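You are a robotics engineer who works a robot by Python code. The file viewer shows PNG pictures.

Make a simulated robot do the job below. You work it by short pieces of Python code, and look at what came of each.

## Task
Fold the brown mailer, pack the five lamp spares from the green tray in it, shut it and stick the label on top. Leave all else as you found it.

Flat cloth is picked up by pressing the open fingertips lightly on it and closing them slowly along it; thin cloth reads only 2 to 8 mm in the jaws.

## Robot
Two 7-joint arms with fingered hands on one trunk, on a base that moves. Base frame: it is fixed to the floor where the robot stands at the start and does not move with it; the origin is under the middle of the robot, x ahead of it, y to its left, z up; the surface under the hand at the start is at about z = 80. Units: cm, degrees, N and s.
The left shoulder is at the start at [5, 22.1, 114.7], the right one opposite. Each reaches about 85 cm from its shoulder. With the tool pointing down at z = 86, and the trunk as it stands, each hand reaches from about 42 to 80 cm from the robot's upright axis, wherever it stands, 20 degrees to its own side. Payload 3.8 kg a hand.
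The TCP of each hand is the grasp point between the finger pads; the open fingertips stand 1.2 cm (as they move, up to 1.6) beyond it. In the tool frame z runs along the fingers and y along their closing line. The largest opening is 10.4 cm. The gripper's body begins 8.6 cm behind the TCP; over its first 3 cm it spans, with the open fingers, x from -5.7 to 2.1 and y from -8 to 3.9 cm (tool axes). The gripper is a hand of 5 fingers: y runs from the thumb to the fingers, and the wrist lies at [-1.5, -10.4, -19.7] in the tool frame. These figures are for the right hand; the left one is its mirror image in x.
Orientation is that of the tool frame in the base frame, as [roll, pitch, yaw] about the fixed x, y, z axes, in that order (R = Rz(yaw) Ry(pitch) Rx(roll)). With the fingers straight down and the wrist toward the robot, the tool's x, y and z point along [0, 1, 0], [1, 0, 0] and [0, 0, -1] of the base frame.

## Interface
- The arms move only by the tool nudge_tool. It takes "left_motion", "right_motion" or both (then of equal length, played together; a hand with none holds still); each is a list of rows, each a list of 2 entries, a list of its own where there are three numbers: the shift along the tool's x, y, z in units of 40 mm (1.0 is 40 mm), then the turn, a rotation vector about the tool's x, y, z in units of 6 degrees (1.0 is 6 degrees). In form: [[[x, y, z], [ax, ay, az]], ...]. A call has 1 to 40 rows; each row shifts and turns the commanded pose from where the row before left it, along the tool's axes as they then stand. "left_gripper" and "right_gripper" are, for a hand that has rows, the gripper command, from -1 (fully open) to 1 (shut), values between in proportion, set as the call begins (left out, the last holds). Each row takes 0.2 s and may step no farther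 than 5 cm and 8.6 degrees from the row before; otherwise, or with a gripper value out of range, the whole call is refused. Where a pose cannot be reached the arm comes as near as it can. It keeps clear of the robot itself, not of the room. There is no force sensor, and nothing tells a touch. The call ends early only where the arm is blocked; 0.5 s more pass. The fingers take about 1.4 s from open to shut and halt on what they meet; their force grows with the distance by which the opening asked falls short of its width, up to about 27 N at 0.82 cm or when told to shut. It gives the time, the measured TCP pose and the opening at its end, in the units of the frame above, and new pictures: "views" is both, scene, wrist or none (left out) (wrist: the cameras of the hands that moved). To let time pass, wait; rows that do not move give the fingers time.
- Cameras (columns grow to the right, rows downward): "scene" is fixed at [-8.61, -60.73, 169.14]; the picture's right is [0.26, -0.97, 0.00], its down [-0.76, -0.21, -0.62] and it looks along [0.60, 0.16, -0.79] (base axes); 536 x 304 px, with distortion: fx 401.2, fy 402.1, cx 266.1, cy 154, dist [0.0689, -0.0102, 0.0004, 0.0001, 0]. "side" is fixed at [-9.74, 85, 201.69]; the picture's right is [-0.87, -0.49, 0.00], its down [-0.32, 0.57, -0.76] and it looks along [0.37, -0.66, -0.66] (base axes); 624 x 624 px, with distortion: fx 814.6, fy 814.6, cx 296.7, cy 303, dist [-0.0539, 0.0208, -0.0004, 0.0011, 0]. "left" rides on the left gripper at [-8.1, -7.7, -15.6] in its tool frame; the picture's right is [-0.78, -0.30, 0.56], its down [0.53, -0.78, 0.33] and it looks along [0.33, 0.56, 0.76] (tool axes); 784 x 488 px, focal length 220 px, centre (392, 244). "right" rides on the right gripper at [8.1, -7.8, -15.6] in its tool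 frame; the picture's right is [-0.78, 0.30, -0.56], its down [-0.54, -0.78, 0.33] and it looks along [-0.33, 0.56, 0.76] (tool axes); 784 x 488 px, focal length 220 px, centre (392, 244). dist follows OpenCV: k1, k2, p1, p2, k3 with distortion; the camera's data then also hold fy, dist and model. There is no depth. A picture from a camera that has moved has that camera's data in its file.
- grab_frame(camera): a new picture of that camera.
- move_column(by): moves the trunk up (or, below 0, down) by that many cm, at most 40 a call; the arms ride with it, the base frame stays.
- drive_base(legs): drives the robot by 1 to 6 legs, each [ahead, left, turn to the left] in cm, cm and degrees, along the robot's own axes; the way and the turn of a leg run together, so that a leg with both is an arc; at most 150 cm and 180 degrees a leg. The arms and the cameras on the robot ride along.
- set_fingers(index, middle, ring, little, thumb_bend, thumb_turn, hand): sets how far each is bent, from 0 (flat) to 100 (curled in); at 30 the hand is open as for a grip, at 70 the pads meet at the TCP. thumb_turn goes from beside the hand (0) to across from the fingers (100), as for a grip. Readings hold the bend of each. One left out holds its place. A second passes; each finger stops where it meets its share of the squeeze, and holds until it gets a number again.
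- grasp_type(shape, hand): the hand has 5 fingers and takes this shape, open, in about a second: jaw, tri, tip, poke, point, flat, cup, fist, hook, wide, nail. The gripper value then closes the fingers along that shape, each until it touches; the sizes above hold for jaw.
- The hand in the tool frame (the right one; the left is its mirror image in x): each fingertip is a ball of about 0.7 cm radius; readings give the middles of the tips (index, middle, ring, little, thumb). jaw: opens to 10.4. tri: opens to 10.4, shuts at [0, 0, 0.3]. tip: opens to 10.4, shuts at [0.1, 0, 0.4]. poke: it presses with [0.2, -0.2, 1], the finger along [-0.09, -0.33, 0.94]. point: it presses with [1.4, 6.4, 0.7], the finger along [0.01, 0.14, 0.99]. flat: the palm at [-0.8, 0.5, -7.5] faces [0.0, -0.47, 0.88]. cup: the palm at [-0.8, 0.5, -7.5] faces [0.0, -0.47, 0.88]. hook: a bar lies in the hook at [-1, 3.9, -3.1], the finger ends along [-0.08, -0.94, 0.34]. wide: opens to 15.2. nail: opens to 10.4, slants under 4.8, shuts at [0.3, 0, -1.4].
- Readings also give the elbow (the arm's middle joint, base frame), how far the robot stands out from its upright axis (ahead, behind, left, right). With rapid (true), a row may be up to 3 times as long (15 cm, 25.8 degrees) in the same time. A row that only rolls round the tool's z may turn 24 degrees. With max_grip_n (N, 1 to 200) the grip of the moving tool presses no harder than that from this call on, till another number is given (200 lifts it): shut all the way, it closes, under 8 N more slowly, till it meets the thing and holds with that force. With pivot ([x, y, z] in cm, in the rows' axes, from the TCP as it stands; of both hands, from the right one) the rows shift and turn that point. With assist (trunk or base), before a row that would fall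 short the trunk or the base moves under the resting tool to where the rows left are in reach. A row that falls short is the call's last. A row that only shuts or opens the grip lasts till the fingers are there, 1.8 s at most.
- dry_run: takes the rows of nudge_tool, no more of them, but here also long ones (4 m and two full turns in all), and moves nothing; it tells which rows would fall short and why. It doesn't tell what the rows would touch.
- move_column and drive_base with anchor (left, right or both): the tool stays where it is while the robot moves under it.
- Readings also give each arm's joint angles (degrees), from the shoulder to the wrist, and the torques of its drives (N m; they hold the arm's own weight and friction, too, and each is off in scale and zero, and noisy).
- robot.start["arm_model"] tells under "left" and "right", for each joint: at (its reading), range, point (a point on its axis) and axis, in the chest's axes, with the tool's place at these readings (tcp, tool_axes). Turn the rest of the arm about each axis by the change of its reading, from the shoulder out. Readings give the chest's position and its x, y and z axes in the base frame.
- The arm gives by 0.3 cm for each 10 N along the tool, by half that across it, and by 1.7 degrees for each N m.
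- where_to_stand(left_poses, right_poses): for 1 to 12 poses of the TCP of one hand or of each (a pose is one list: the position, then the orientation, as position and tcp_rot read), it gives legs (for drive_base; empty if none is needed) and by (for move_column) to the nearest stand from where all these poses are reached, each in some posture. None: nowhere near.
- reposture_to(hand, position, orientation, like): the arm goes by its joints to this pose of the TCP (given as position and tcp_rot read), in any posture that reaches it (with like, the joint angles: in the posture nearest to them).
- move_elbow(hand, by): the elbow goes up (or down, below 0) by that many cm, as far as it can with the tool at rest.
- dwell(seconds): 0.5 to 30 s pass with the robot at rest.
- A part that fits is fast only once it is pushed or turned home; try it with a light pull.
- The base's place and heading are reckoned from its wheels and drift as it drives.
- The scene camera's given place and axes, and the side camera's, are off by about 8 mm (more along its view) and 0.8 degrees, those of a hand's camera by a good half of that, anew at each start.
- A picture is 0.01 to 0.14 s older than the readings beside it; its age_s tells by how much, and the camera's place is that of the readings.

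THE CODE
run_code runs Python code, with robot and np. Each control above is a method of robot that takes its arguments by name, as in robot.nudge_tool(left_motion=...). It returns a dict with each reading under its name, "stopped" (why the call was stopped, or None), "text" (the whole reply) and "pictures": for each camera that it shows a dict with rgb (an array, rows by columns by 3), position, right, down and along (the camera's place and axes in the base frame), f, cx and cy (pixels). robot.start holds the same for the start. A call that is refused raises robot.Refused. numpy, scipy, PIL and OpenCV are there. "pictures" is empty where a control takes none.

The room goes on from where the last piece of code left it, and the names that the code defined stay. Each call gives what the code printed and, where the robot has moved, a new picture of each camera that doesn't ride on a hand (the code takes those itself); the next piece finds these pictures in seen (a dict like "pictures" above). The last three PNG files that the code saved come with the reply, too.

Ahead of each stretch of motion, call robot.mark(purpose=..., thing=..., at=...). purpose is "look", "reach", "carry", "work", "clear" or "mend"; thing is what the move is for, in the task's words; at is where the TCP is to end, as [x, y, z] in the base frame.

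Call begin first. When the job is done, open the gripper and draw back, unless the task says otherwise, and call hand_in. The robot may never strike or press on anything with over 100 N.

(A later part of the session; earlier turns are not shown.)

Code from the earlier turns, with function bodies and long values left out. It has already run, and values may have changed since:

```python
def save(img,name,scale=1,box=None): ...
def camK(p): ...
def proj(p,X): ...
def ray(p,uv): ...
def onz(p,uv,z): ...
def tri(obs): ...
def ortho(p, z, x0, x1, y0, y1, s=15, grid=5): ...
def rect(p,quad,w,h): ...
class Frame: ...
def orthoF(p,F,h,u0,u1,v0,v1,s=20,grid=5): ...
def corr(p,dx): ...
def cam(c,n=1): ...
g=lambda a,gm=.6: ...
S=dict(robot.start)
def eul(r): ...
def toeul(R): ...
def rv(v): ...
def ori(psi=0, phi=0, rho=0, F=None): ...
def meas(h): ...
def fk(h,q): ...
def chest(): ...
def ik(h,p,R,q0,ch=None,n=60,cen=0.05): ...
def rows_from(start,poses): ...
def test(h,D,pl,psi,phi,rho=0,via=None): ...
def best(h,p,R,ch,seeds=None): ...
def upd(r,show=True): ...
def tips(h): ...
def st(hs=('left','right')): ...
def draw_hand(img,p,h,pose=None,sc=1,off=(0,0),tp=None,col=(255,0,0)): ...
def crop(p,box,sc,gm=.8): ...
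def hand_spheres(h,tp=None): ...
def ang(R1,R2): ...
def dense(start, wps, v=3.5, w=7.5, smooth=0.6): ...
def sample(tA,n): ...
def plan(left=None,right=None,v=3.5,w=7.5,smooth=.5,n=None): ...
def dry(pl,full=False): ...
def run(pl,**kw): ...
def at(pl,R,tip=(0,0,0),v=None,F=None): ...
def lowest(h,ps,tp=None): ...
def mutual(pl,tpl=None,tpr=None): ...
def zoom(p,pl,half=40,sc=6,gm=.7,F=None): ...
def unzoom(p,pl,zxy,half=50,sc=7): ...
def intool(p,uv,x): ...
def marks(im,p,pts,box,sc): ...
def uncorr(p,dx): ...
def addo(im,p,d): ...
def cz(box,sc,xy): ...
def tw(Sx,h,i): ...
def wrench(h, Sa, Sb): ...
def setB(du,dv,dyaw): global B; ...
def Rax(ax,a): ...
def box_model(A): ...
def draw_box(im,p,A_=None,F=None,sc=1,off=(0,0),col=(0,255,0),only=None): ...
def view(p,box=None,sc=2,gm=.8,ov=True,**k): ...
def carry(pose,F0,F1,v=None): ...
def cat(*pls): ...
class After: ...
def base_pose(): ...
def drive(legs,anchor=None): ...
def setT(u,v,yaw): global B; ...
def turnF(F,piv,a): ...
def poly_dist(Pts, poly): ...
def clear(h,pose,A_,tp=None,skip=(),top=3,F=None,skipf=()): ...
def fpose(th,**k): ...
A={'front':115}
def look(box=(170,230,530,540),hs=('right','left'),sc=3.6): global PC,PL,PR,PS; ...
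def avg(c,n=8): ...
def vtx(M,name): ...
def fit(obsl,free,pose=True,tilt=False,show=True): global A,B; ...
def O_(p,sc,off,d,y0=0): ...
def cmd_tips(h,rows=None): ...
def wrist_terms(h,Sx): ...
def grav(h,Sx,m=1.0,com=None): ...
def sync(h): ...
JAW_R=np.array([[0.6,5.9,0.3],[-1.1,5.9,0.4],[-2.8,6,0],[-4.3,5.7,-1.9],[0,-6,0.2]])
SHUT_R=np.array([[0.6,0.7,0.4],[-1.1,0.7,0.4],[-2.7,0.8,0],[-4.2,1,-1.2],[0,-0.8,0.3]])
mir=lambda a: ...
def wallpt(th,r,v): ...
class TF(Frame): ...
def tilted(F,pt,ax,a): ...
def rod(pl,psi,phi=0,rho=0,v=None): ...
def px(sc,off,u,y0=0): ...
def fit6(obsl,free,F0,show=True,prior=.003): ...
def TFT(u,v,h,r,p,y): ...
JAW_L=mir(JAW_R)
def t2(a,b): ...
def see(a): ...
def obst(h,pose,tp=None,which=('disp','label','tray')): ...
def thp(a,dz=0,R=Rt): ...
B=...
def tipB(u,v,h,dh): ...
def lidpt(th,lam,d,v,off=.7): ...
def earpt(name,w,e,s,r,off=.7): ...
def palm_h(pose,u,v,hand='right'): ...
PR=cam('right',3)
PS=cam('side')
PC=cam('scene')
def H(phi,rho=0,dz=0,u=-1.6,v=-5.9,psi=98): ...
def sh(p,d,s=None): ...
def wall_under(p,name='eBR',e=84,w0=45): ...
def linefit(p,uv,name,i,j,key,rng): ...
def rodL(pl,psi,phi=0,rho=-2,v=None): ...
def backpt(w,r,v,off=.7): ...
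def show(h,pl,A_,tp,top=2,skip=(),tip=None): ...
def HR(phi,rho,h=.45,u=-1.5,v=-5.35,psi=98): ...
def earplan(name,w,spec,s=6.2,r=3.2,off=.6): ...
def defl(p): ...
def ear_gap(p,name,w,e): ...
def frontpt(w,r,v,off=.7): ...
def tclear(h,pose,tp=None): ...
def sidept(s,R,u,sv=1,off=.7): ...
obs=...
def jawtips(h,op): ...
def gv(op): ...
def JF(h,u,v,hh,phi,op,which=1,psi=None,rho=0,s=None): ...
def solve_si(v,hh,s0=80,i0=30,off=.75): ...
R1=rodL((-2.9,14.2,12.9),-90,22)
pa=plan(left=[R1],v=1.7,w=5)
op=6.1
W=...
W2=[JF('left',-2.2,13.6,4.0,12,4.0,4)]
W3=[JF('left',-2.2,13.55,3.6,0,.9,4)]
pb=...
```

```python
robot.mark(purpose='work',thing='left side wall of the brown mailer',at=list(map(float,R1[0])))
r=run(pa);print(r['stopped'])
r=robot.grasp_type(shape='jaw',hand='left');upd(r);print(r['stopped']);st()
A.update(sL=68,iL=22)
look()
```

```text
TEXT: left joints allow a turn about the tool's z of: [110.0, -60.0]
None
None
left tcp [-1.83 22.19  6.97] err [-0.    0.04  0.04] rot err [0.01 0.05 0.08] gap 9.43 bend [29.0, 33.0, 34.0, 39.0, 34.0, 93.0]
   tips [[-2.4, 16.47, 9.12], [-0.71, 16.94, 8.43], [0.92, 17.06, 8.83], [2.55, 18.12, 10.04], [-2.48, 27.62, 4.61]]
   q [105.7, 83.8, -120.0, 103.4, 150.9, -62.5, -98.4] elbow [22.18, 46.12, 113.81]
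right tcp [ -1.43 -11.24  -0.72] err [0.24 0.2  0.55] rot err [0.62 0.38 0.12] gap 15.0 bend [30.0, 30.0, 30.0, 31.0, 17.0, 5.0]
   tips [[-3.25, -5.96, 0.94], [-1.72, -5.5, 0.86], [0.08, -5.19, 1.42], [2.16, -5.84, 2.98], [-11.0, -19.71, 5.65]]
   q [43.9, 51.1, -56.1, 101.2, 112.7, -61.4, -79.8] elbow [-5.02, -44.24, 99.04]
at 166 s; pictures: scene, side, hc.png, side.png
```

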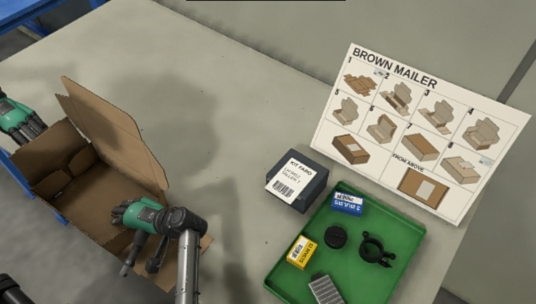

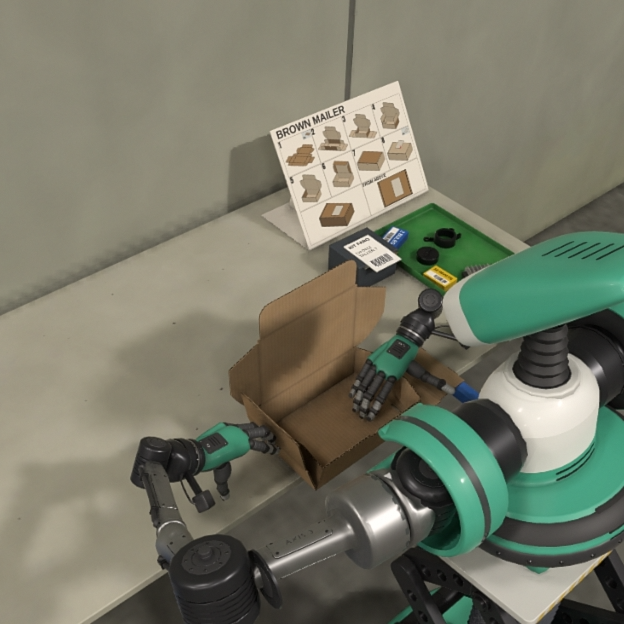

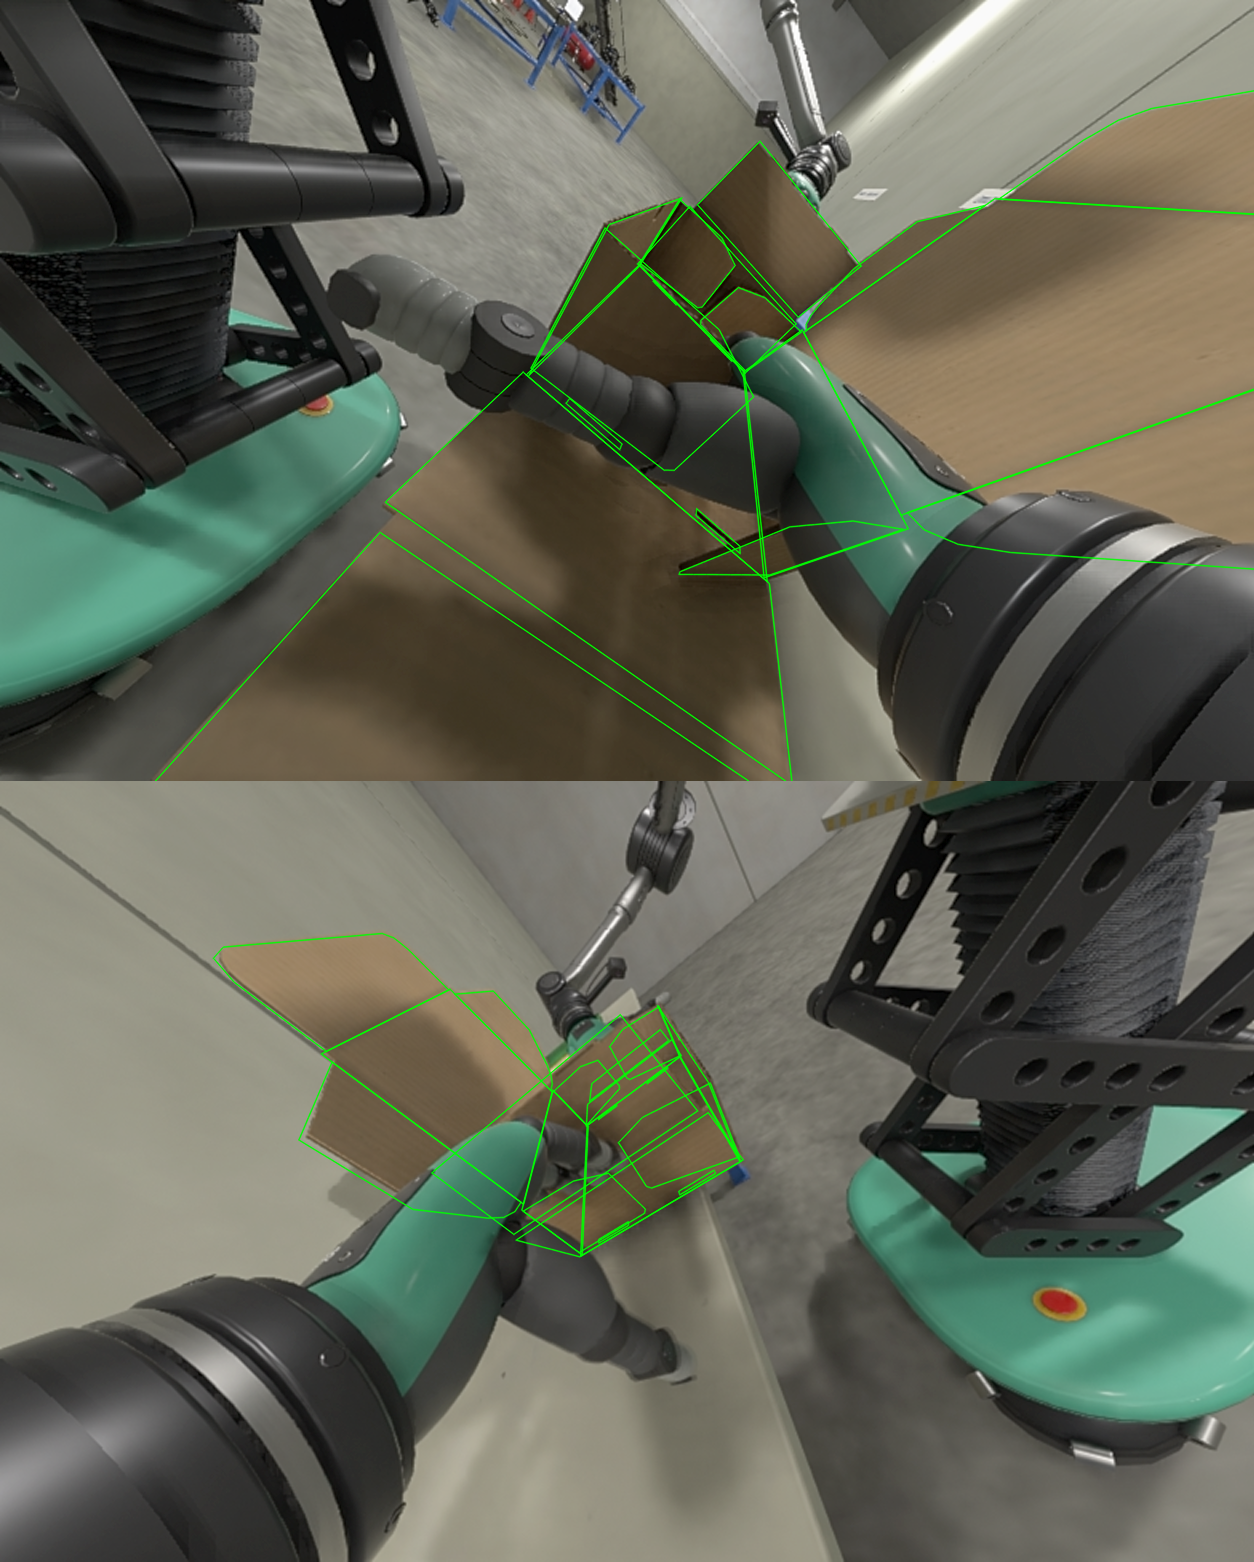

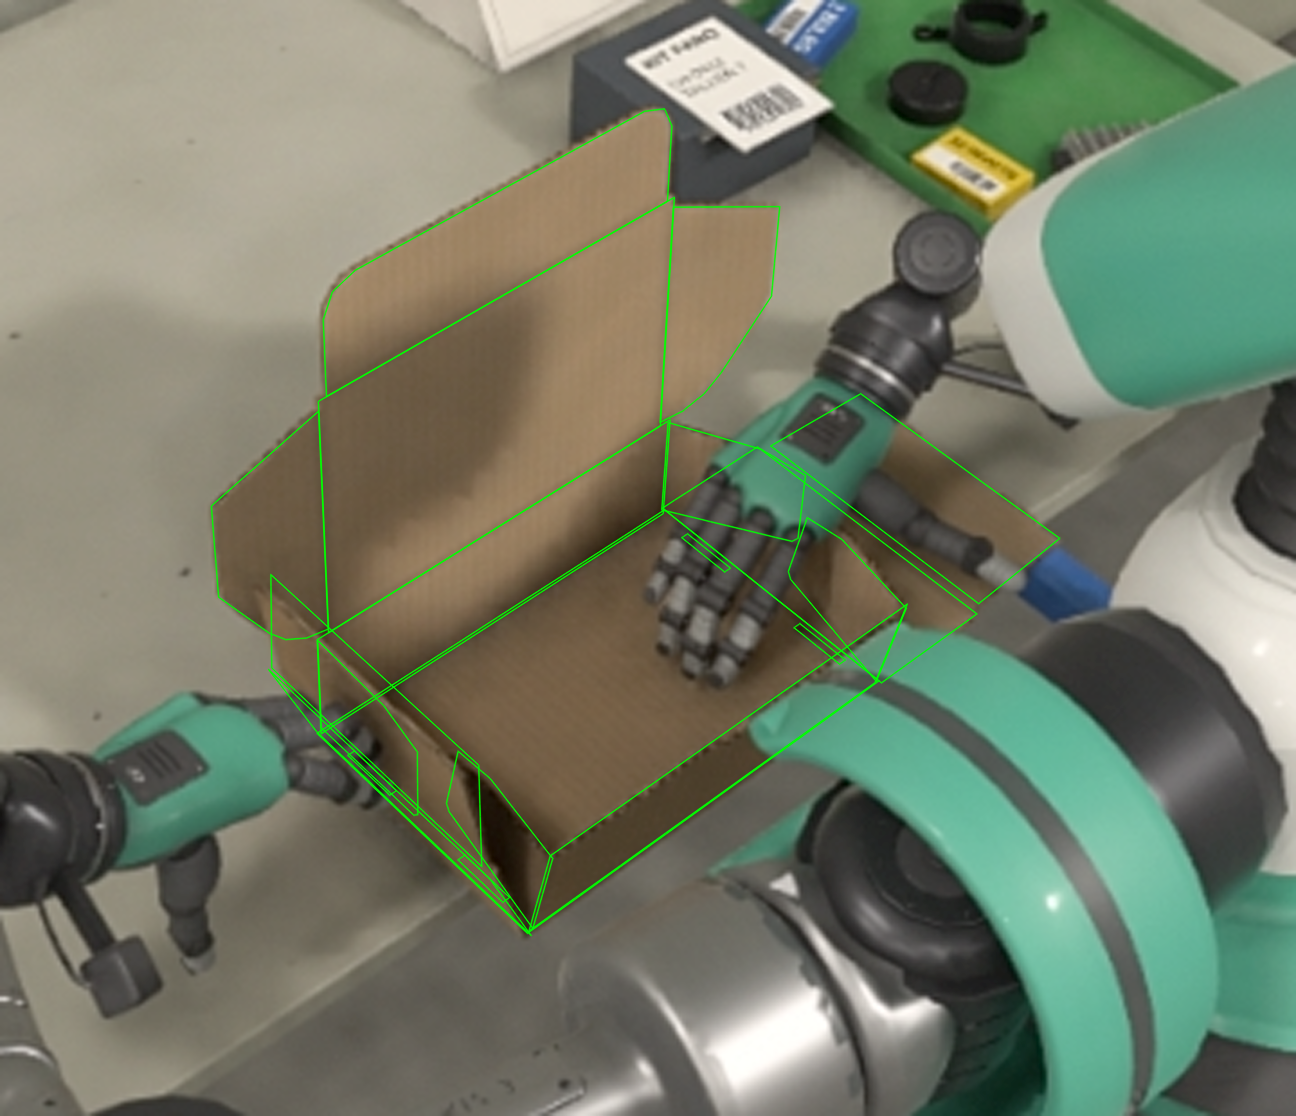

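```python
pl=plan(left=[JF('left',-2.2,16.6,11.0,33,op)]+W[:3],v=1.6,w=5)
if dry(pl):
    robot.mark(purpose='work',thing='left inner wall of the brown mailer',at=list(map(float,pl['left'][-1][0])))
    r=run(pl,left_gripper=gv(op));print(r['stopped']);st()
    A.update(sL=90,iL=70)
    look()
```

```text
11 rows: every row is in reach
TEXT: left joints allow a turn about the tool's z of: [120.0, -60.0]
None
left tcp [-2.32 11.49  8.29] err [-0.12  0.05  0.05] rot err [-0.2   0.   -0.17] gap 6.18 bend [46.0, 46.0, 46.0, 47.0, 46.0, 100.0]
   tips [[-2.89, 8.63, 10.83], [-1.33, 8.49, 10.86], [0.51, 8.94, 11.04], [1.91, 9.64, 12.08], [-2.3, 13.81, 5.29]]
   q [26.5, 70.8, -42.6, 104.3, 158.3, -60.6, -105.7] elbow [21.36, 44.34, 104.61]
right tcp [ -1.46 -11.23  -0.72] err [0.21 0.21 0.55] rot err [0.64 0.29 0.12] gap 15.0 bend [30.0, 30.0, 30.0, 31.0, 17.0, 5.0]
   tips [[-3.27, -5.95, 0.93], [-1.75, -5.49, 0.86], [0.05, -5.17, 1.43], [2.13, -5.83, 2.99], [-11.03, -19.7, 5.63]]
   q [43.6, 50.9, -56.3, 100.7, 112.7, -61.3, -80.3] elbow [-5.25, -44.09, 99.1]
at 171 s; pictures: scene, side, hc.png, side.png
```

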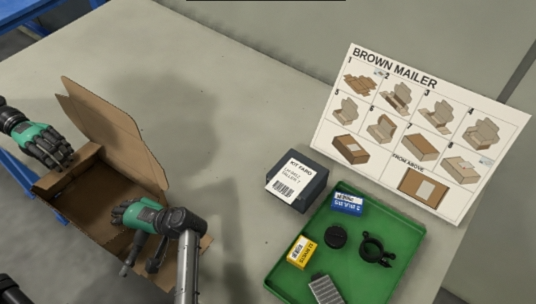

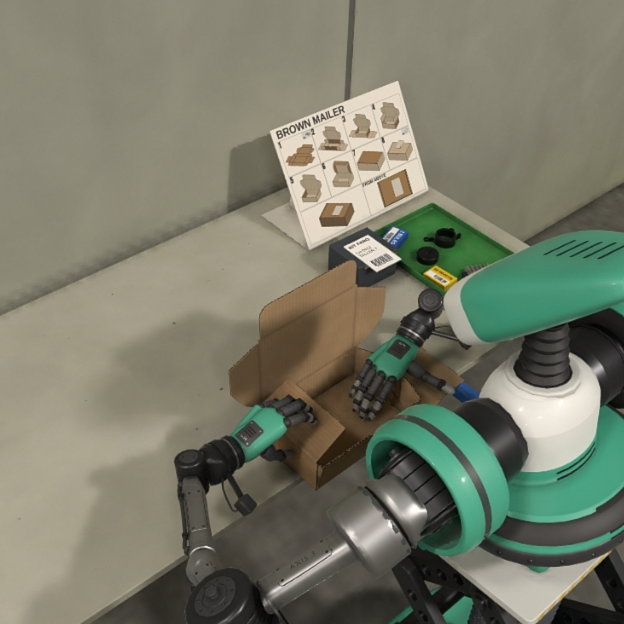

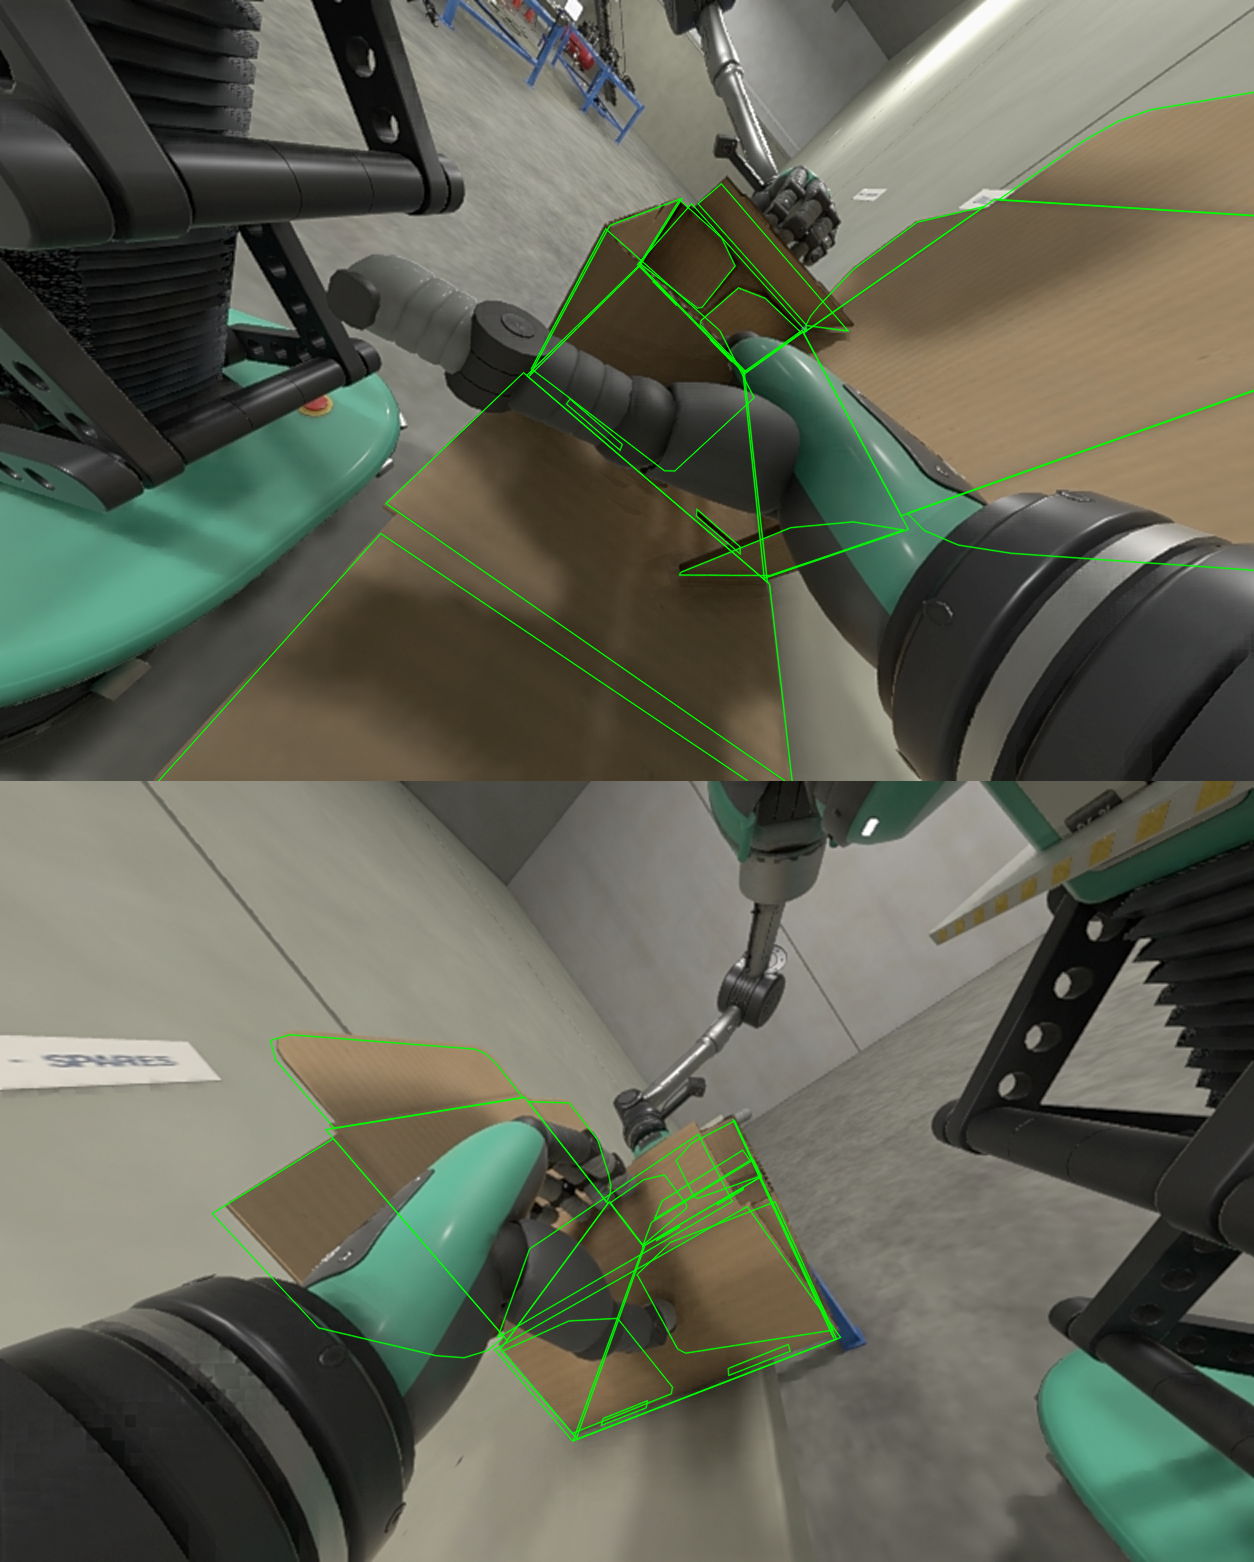

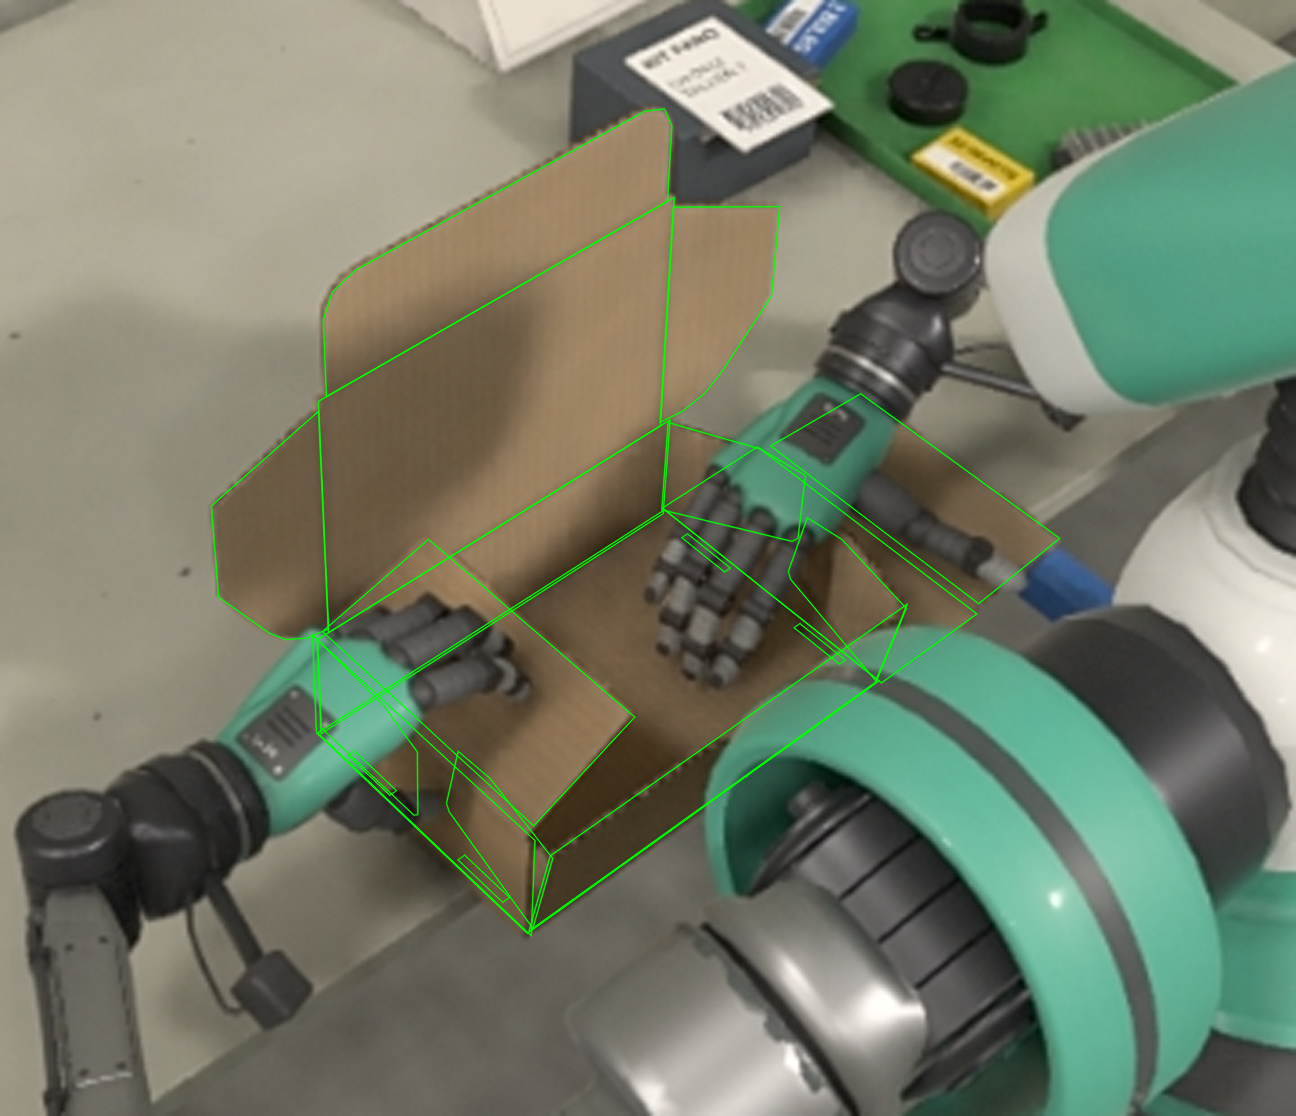

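```python
print(np.array(S['left_fingertips']).round(2))
def jawtips(h,op):
    t=(10.4-op)/10.4;p=JAW_R*(1-t)+SHUT_R*t
    if h=='left':p[:,0]*=-1
    return p
op=4.4
W2=[JF('left',-2.2,13.6,5.0,42,op,4),JF('left',-2.2,13.55,4.5,28,op,4),JF('left',-2.2,13.55,4.0,8,op,4)]
tp=jawtips('left',op)
for p,i in zip(W2,(95,112,135)): print(B.l(tp[[1,4]]@p[1].T+p[0]).round(1).tolist(),clear('left',p,dict(A,iL=i),tp,top=4))
pl=plan(left=W2,v=1.6,w=5)
if dry(pl):
    robot.mark(purpose='work',thing='left inner wall of the brown mailer',at=list(map(float,pl['left'][-1][0])))
    r=run(pl,left_gripper=gv(op));print(r['stopped']);st()
    A.update(sL=90,iL=135)
    look()
```

```text
[[-0.57  3.8   0.37]
 [ 1.    3.92  0.45]
 [ 2.83  3.74 -0.01]
 [ 4.23  4.02 -1.23]
 [ 0.01 -3.78  0.34]]
[[-1.1, 9.1, 8.8], [-2.2, 13.6, 5.0]] [(0.2, 'sL', 'thumb'), (0.3, 'iL', 'middle'), (0.3, 'iL', 'index'), (0.6, 'iL', 'ring')]
[[-1.1, 8.3, 7.1], [-2.2, 13.6, 4.5]] [(-0.1, 'iL', 'middle'), (-0.1, 'iL', 'index'), (0.1, 'sL', 'thumb'), (0.2, 'iL', 'ring')]
[[-1.1, 7.7, 4.7], [-2.2, 13.6, 4.0]] [(0.1, 'sL', 'thumb'), (0.2, 'iL', 'middle'), (0.2, 'iL', 'index'), (0.5, 'iL', 'ring')]
10 rows: every row is in reach
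TEXT: left joints allow a turn about the tool's z of: [150.0, -180.0]
None
left tcp [-2.1  10.58  4.77] err [ 0.1  -0.04  0.1 ] rot err [-0.   -0.1  -0.07] gap 4.32 bend [55.0, 53.0, 58.0, 57.0, 53.0, 100.0]
   tips [[-2.67, 7.85, 4.76], [-1.04, 7.64, 4.82], [0.72, 8.17, 5.14], [2.19, 8.19, 6.31], [-2.02, 13.55, 4.1]]
   q [45.5, 68.2, -52.3, 118.1, 105.0, -57.6, -56.5] elbow [24.13, 42.7, 105.5]
right tcp [ -1.53 -11.33  -0.79] err [0.14 0.11 0.48] rot err [0.99 0.05 0.13] gap 15.0 bend [30.0, 30.0, 30.0, 31.0, 17.0, 5.0]
   tips [[-3.25, -6.0, 0.9], [-1.71, -5.46, 0.87], [-0.03, -5.29, 1.4], [2.04, -5.95, 2.97], [-11.13, -19.84, 5.47]]
   q [43.2, 51.1, -56.1, 100.9, 112.9, -60.9, -80.8] elbow [-5.56, -44.23, 99.32]
at 174 s; pictures: scene, side, hc.png, side.png
```

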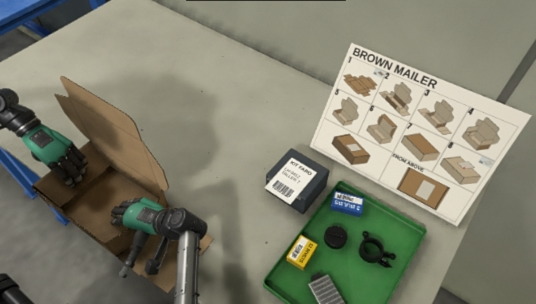

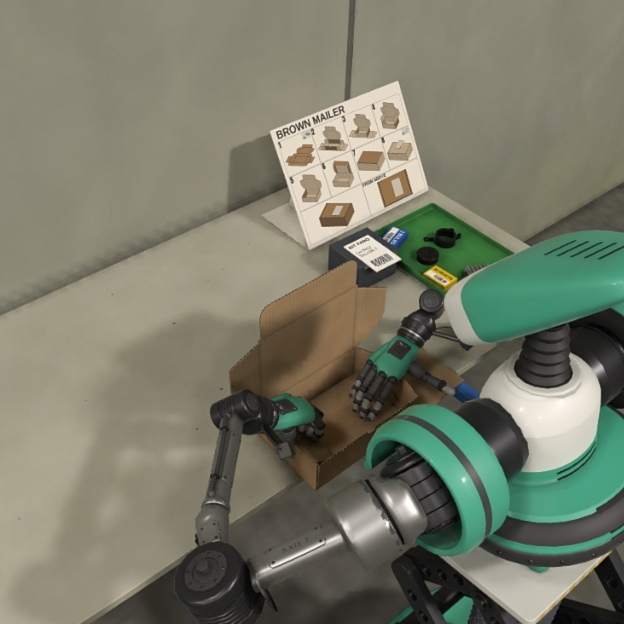

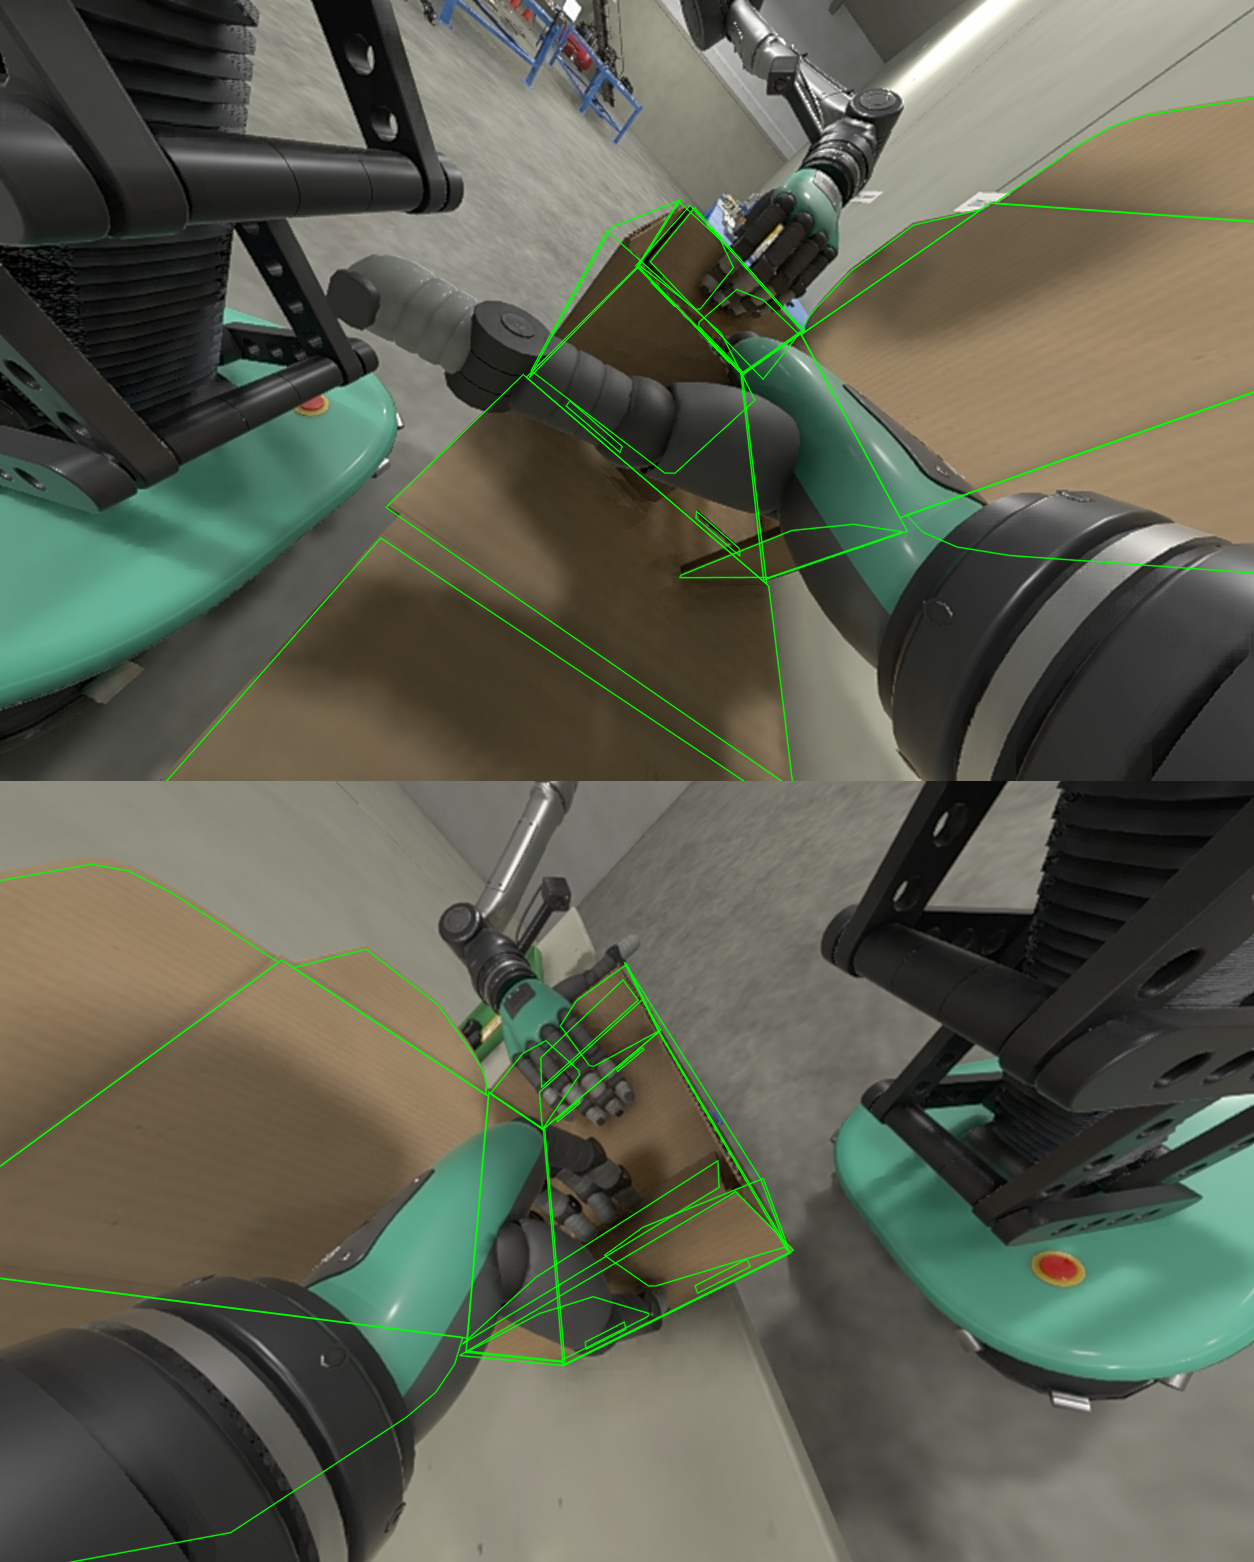

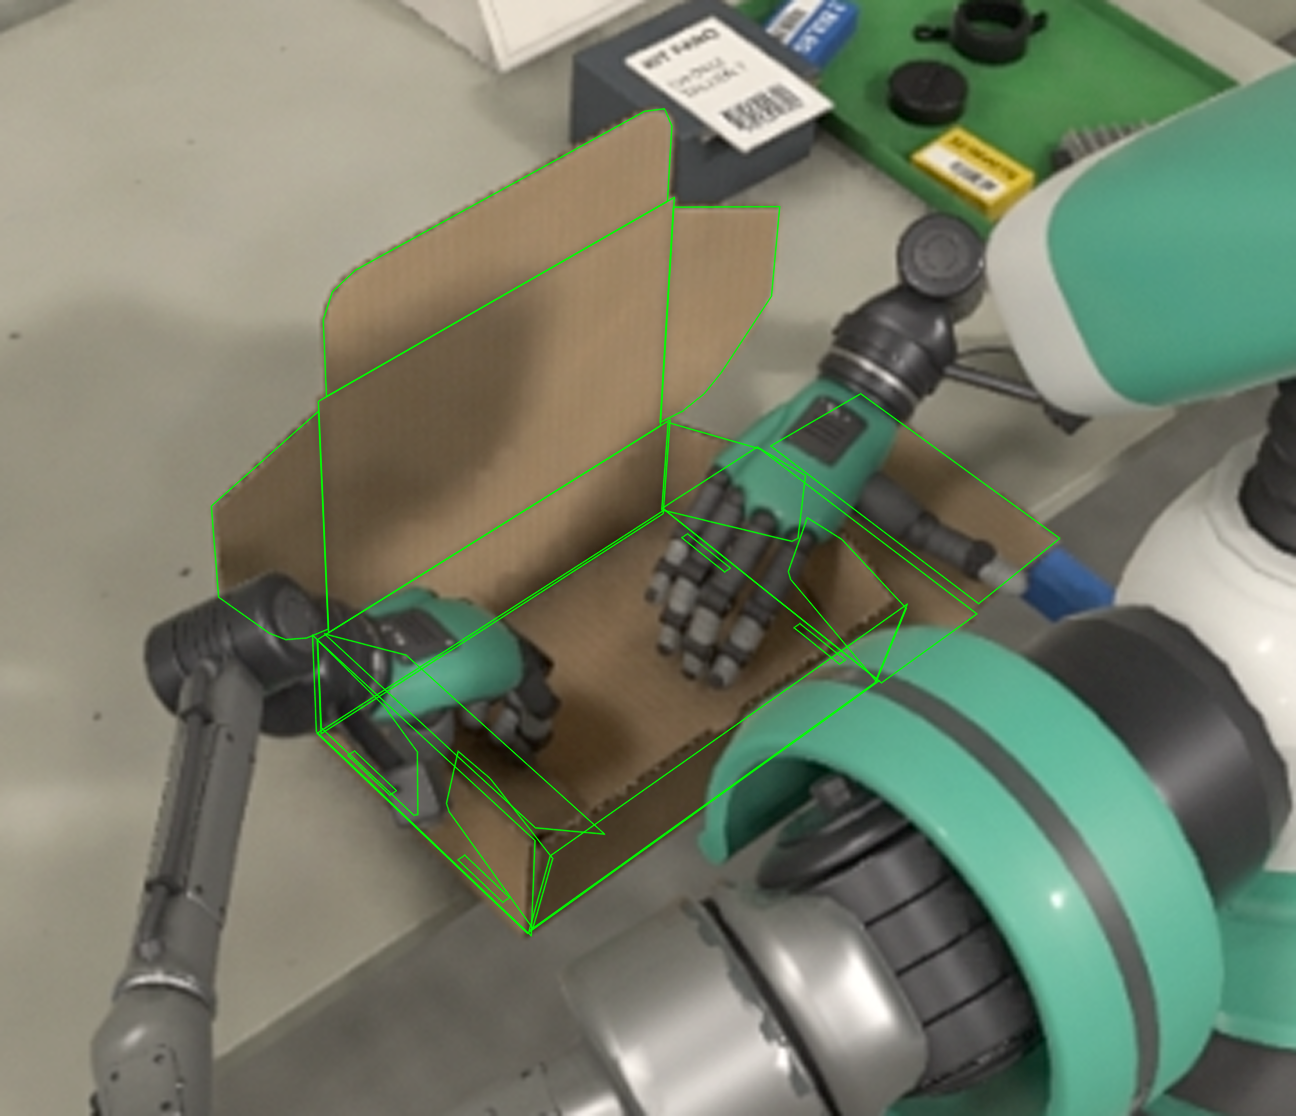

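```python
A.update(front=89)
P=(B.w([-2.15,12.43,4.0]),ori(-90,2,0))
pl=plan(left=[P],v=.75,w=3,smooth=.3)
print(len(pl['left']))
pl['left']+= [P]*3
robot.mark(purpose='work',thing='left inner wall of the brown mailer',at=list(map(float,P[0])))
r=run(pl,left_gripper=1,max_grip_n=15);print(r['stopped']);st();print(r['text'])
A.update(sL=90,iL=180)
look()
```

```text
4
TEXT: left joints allow a turn about the tool's z of: [160.0, -130.0]
None
left tcp [-2.18 12.28  4.23] err [-0.03 -0.15  0.23] rot err [-0.2  -0.    0.03] gap 2.17 bend [61.0, 61.0, 61.0, 65.0, 62.0, 100.0]
   tips [[-2.75, 10.43, 3.81], [-1.15, 10.4, 3.96], [0.65, 10.35, 4.41], [2.14, 10.84, 5.57], [-2.28, 13.66, 3.98]]
   q [47.3, 68.4, -53.6, 118.5, 99.8, -60.9, -52.8] elbow [24.44, 42.54, 105.94]
right tcp [ -1.54 -11.32  -0.84] err [0.13 0.12 0.43] rot err [0.89 0.03 0.03] gap 15.0 bend [32.0, 30.0, 30.0, 31.0, 17.0, 5.0]
   tips [[-3.26, -5.99, 0.84], [-1.71, -5.52, 0.89], [-0.03, -5.28, 1.34], [2.04, -5.95, 2.91], [-11.16, -19.8, 5.43]]
   q [43.2, 51.1, -56.2, 101.0, 112.7, -60.7, -80.6] elbow [-5.56, -44.23, 99.32]
time_s: 175.5
left_position: [35.03, 3.76, 84.23]
left_tcp_rot: [177.8, 0.0, -20.1]
left_finger_gap: 2.17
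left_shape: jaw
left_bend: [61.0, 61.0, 61.0, 65.0, 62.0, 100.0]
left_fingertips: [[-0.57, 1.83, 0.49], [1.03, 1.87, 0.34], [2.83, 1.94, -0.11], [4.32, 1.49, -1.28], [-0.1, -1.39, 0.2]]
left_joint angles: [47.3, 68.4, -53.6, 118.5, 99.8, -60.9, -52.8]
left_joint torques: [6.89, 7.81, 7.38, 1.91, -0.12, 0.01, -0.01]
left_elbow: [24.44, 42.54, 105.94]
right_position: [27.51, -18.62, 79.16]
right_tcp_rot: [159.6, 2.5, 171.0]
right_finger_gap: 15.0
right_shape: fingers
right_bend: [32.0, 30.0, 30.0, 31.0, 17.0, 5.0]
right_fingertips: [[0.58, 5.81, 0.34], [-1.03, 5.95, 0.41], [-2.74, 6.0, 0.03], [-4.71, 5.53, -1.73], [10.79, -3.71, -8.58]]
right_joint angles: [43.2, 51.1, -56.2, 101.0, 112.7, -60.7, -80.6]
right_joint torques: [7.82, 6.07, 2.87, 2.08, -0.67, -0.27, 0.01]
right_elbow: [-5.56, -44.23, 99.32]
left joints allow a turn about the tool's z of: [160.0, -130.0]
trunk travel left (down, up): [-22.5, 23.1]
robot x, y, heading: [-6.38, 2.79, -21.5]
stands out: [49.0, 38.3, 55.8, 51.1]
chest position: [-5.62, 2.31, 115.31]
chest axes: [[0.9229, -0.3589, -0.1391], [0.3625, 0.932, 0.0005], [0.1295, -0.0509, 0.9903]]
at 175 s; pictures: scene, side, hc.png, side.png
```

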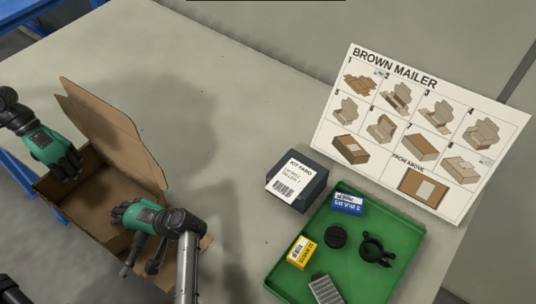

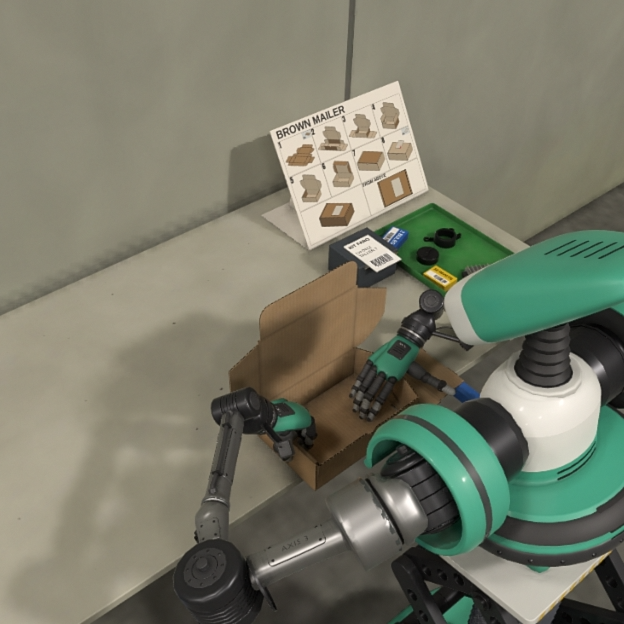

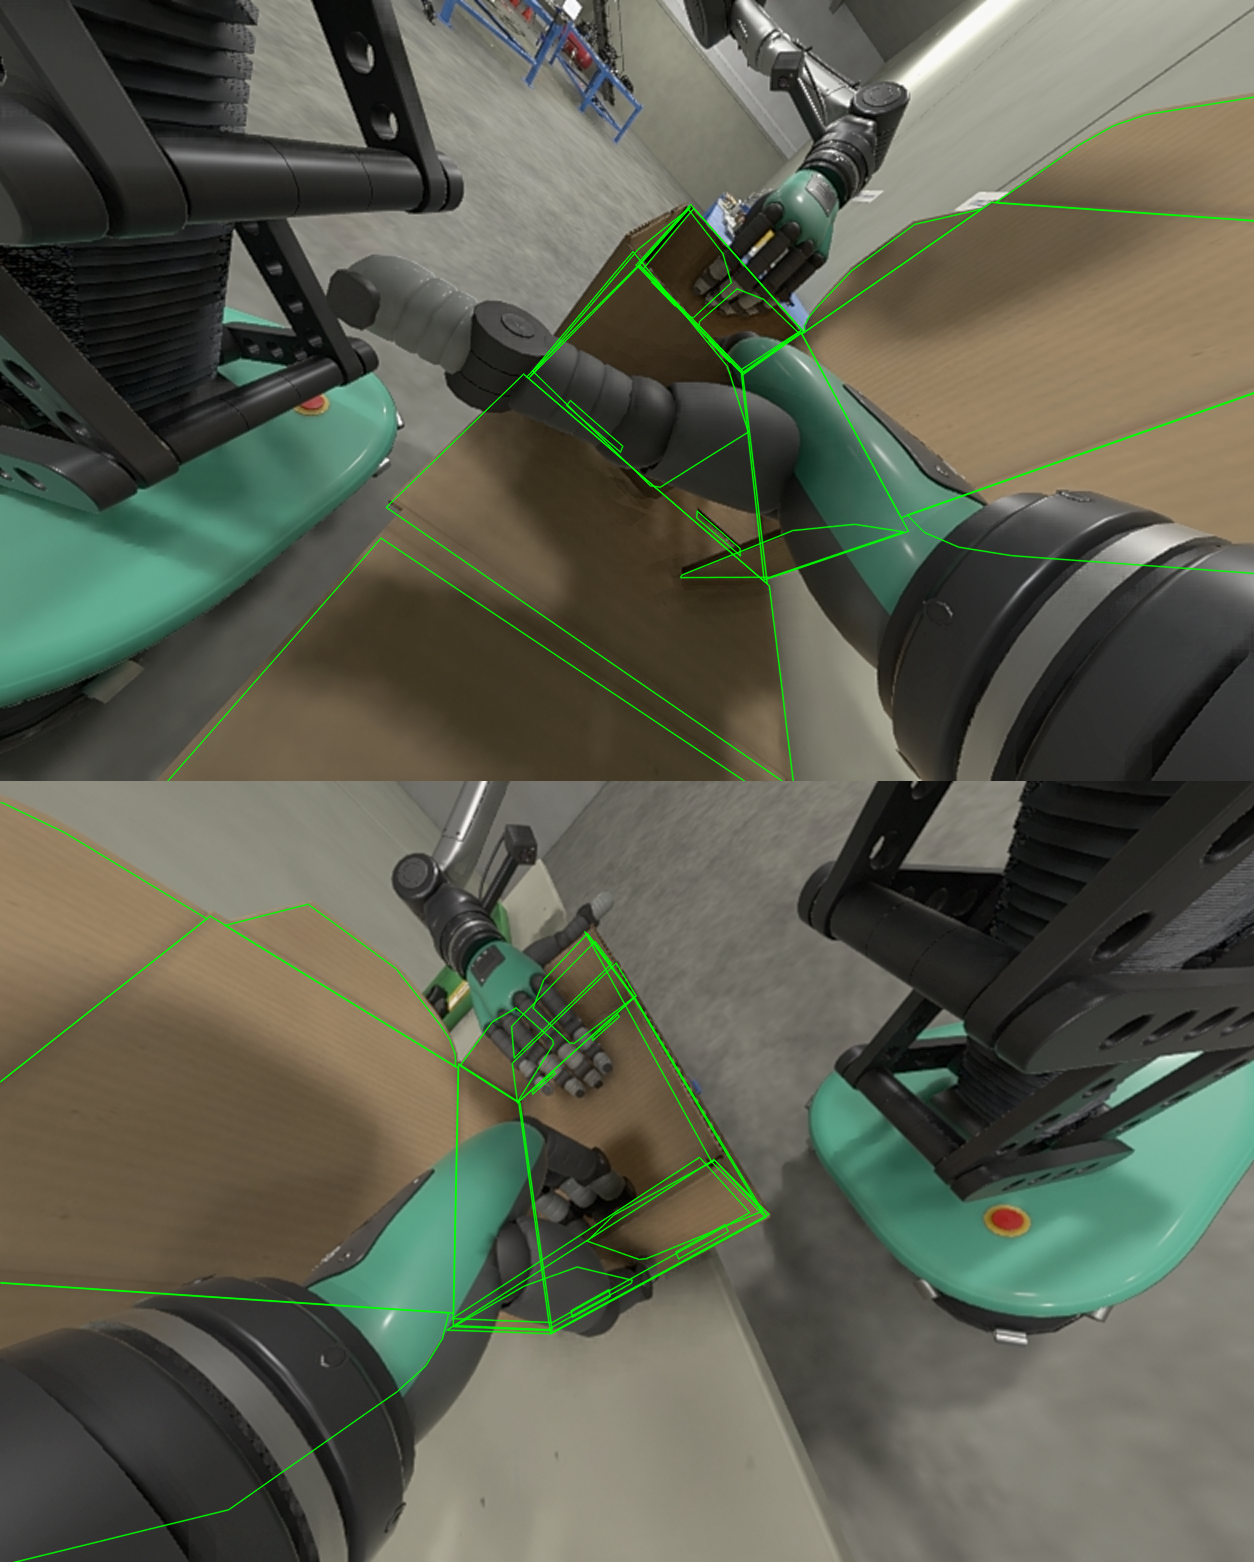

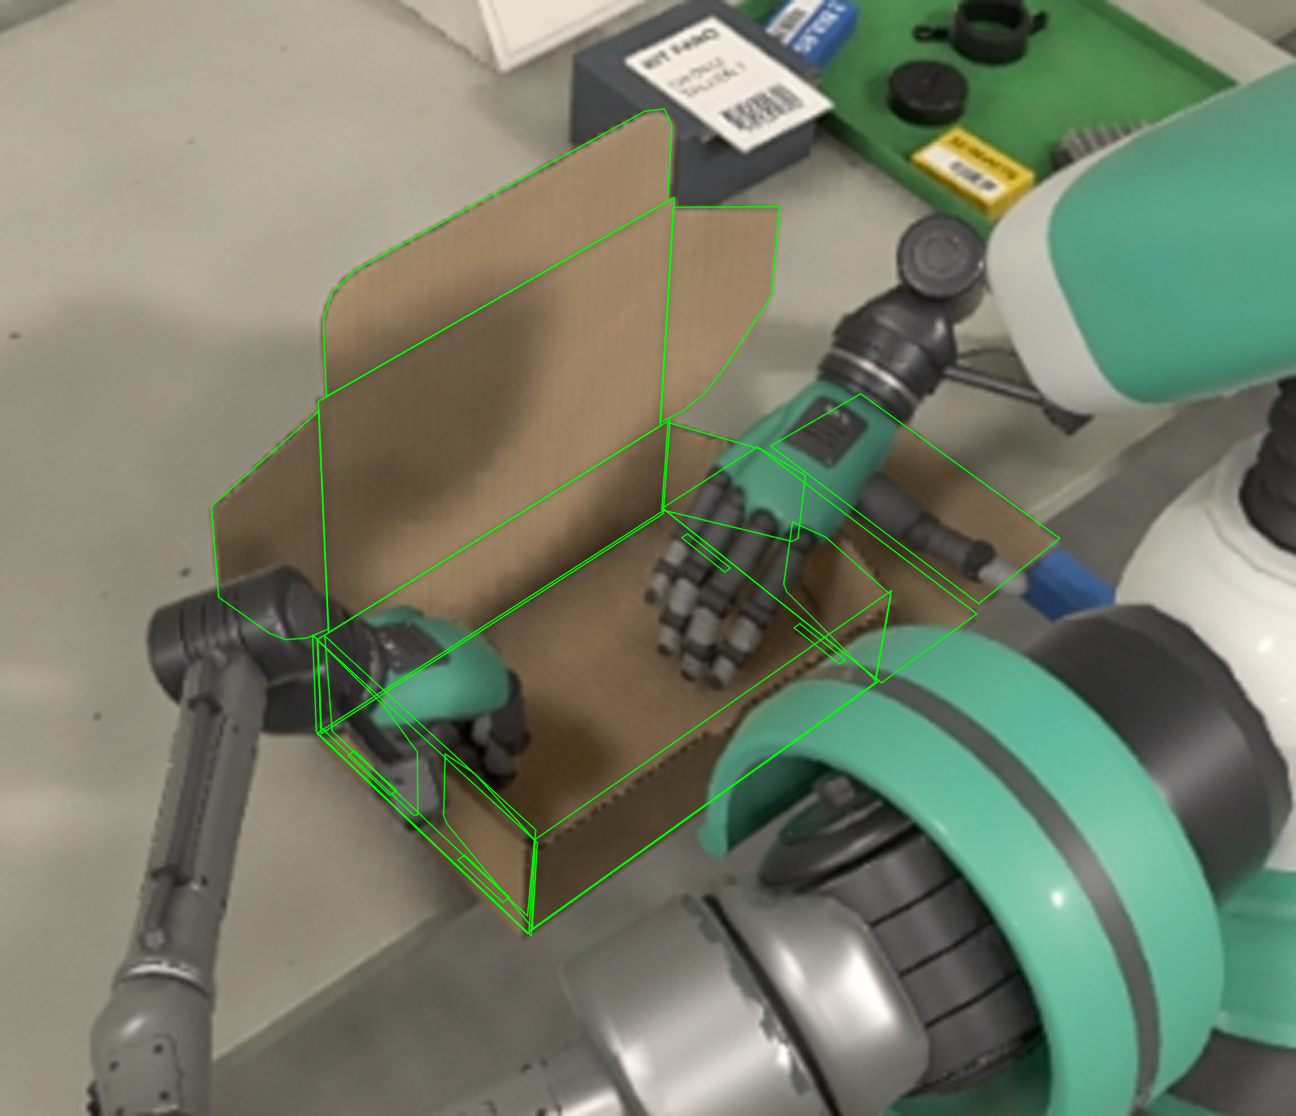

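```python
r=robot.grab_frame(camera='scene');print({k:r[k] for k in r if k in('time_s','left_finger_gap','left_bend','left_position')})
PR=cam('right',8);PC=cam('scene');PL=cam('left',4)
def avgN(c,n): return cam(c,n)
PC=cam('scene',8)
save(view(PR,(380,110,520,250),sc=9,ov=False,gm=.5),'a.png')
save(view(PC,(20,130,130,230),sc=11,ov=False,gm=.5),'b.png')
save(view(PL,(270,190,490,360),sc=5.8,ov=False,gm=.6),'c.png')
```

```text
{}
at 175 s; pictures: a.png, b.png, c.png
```

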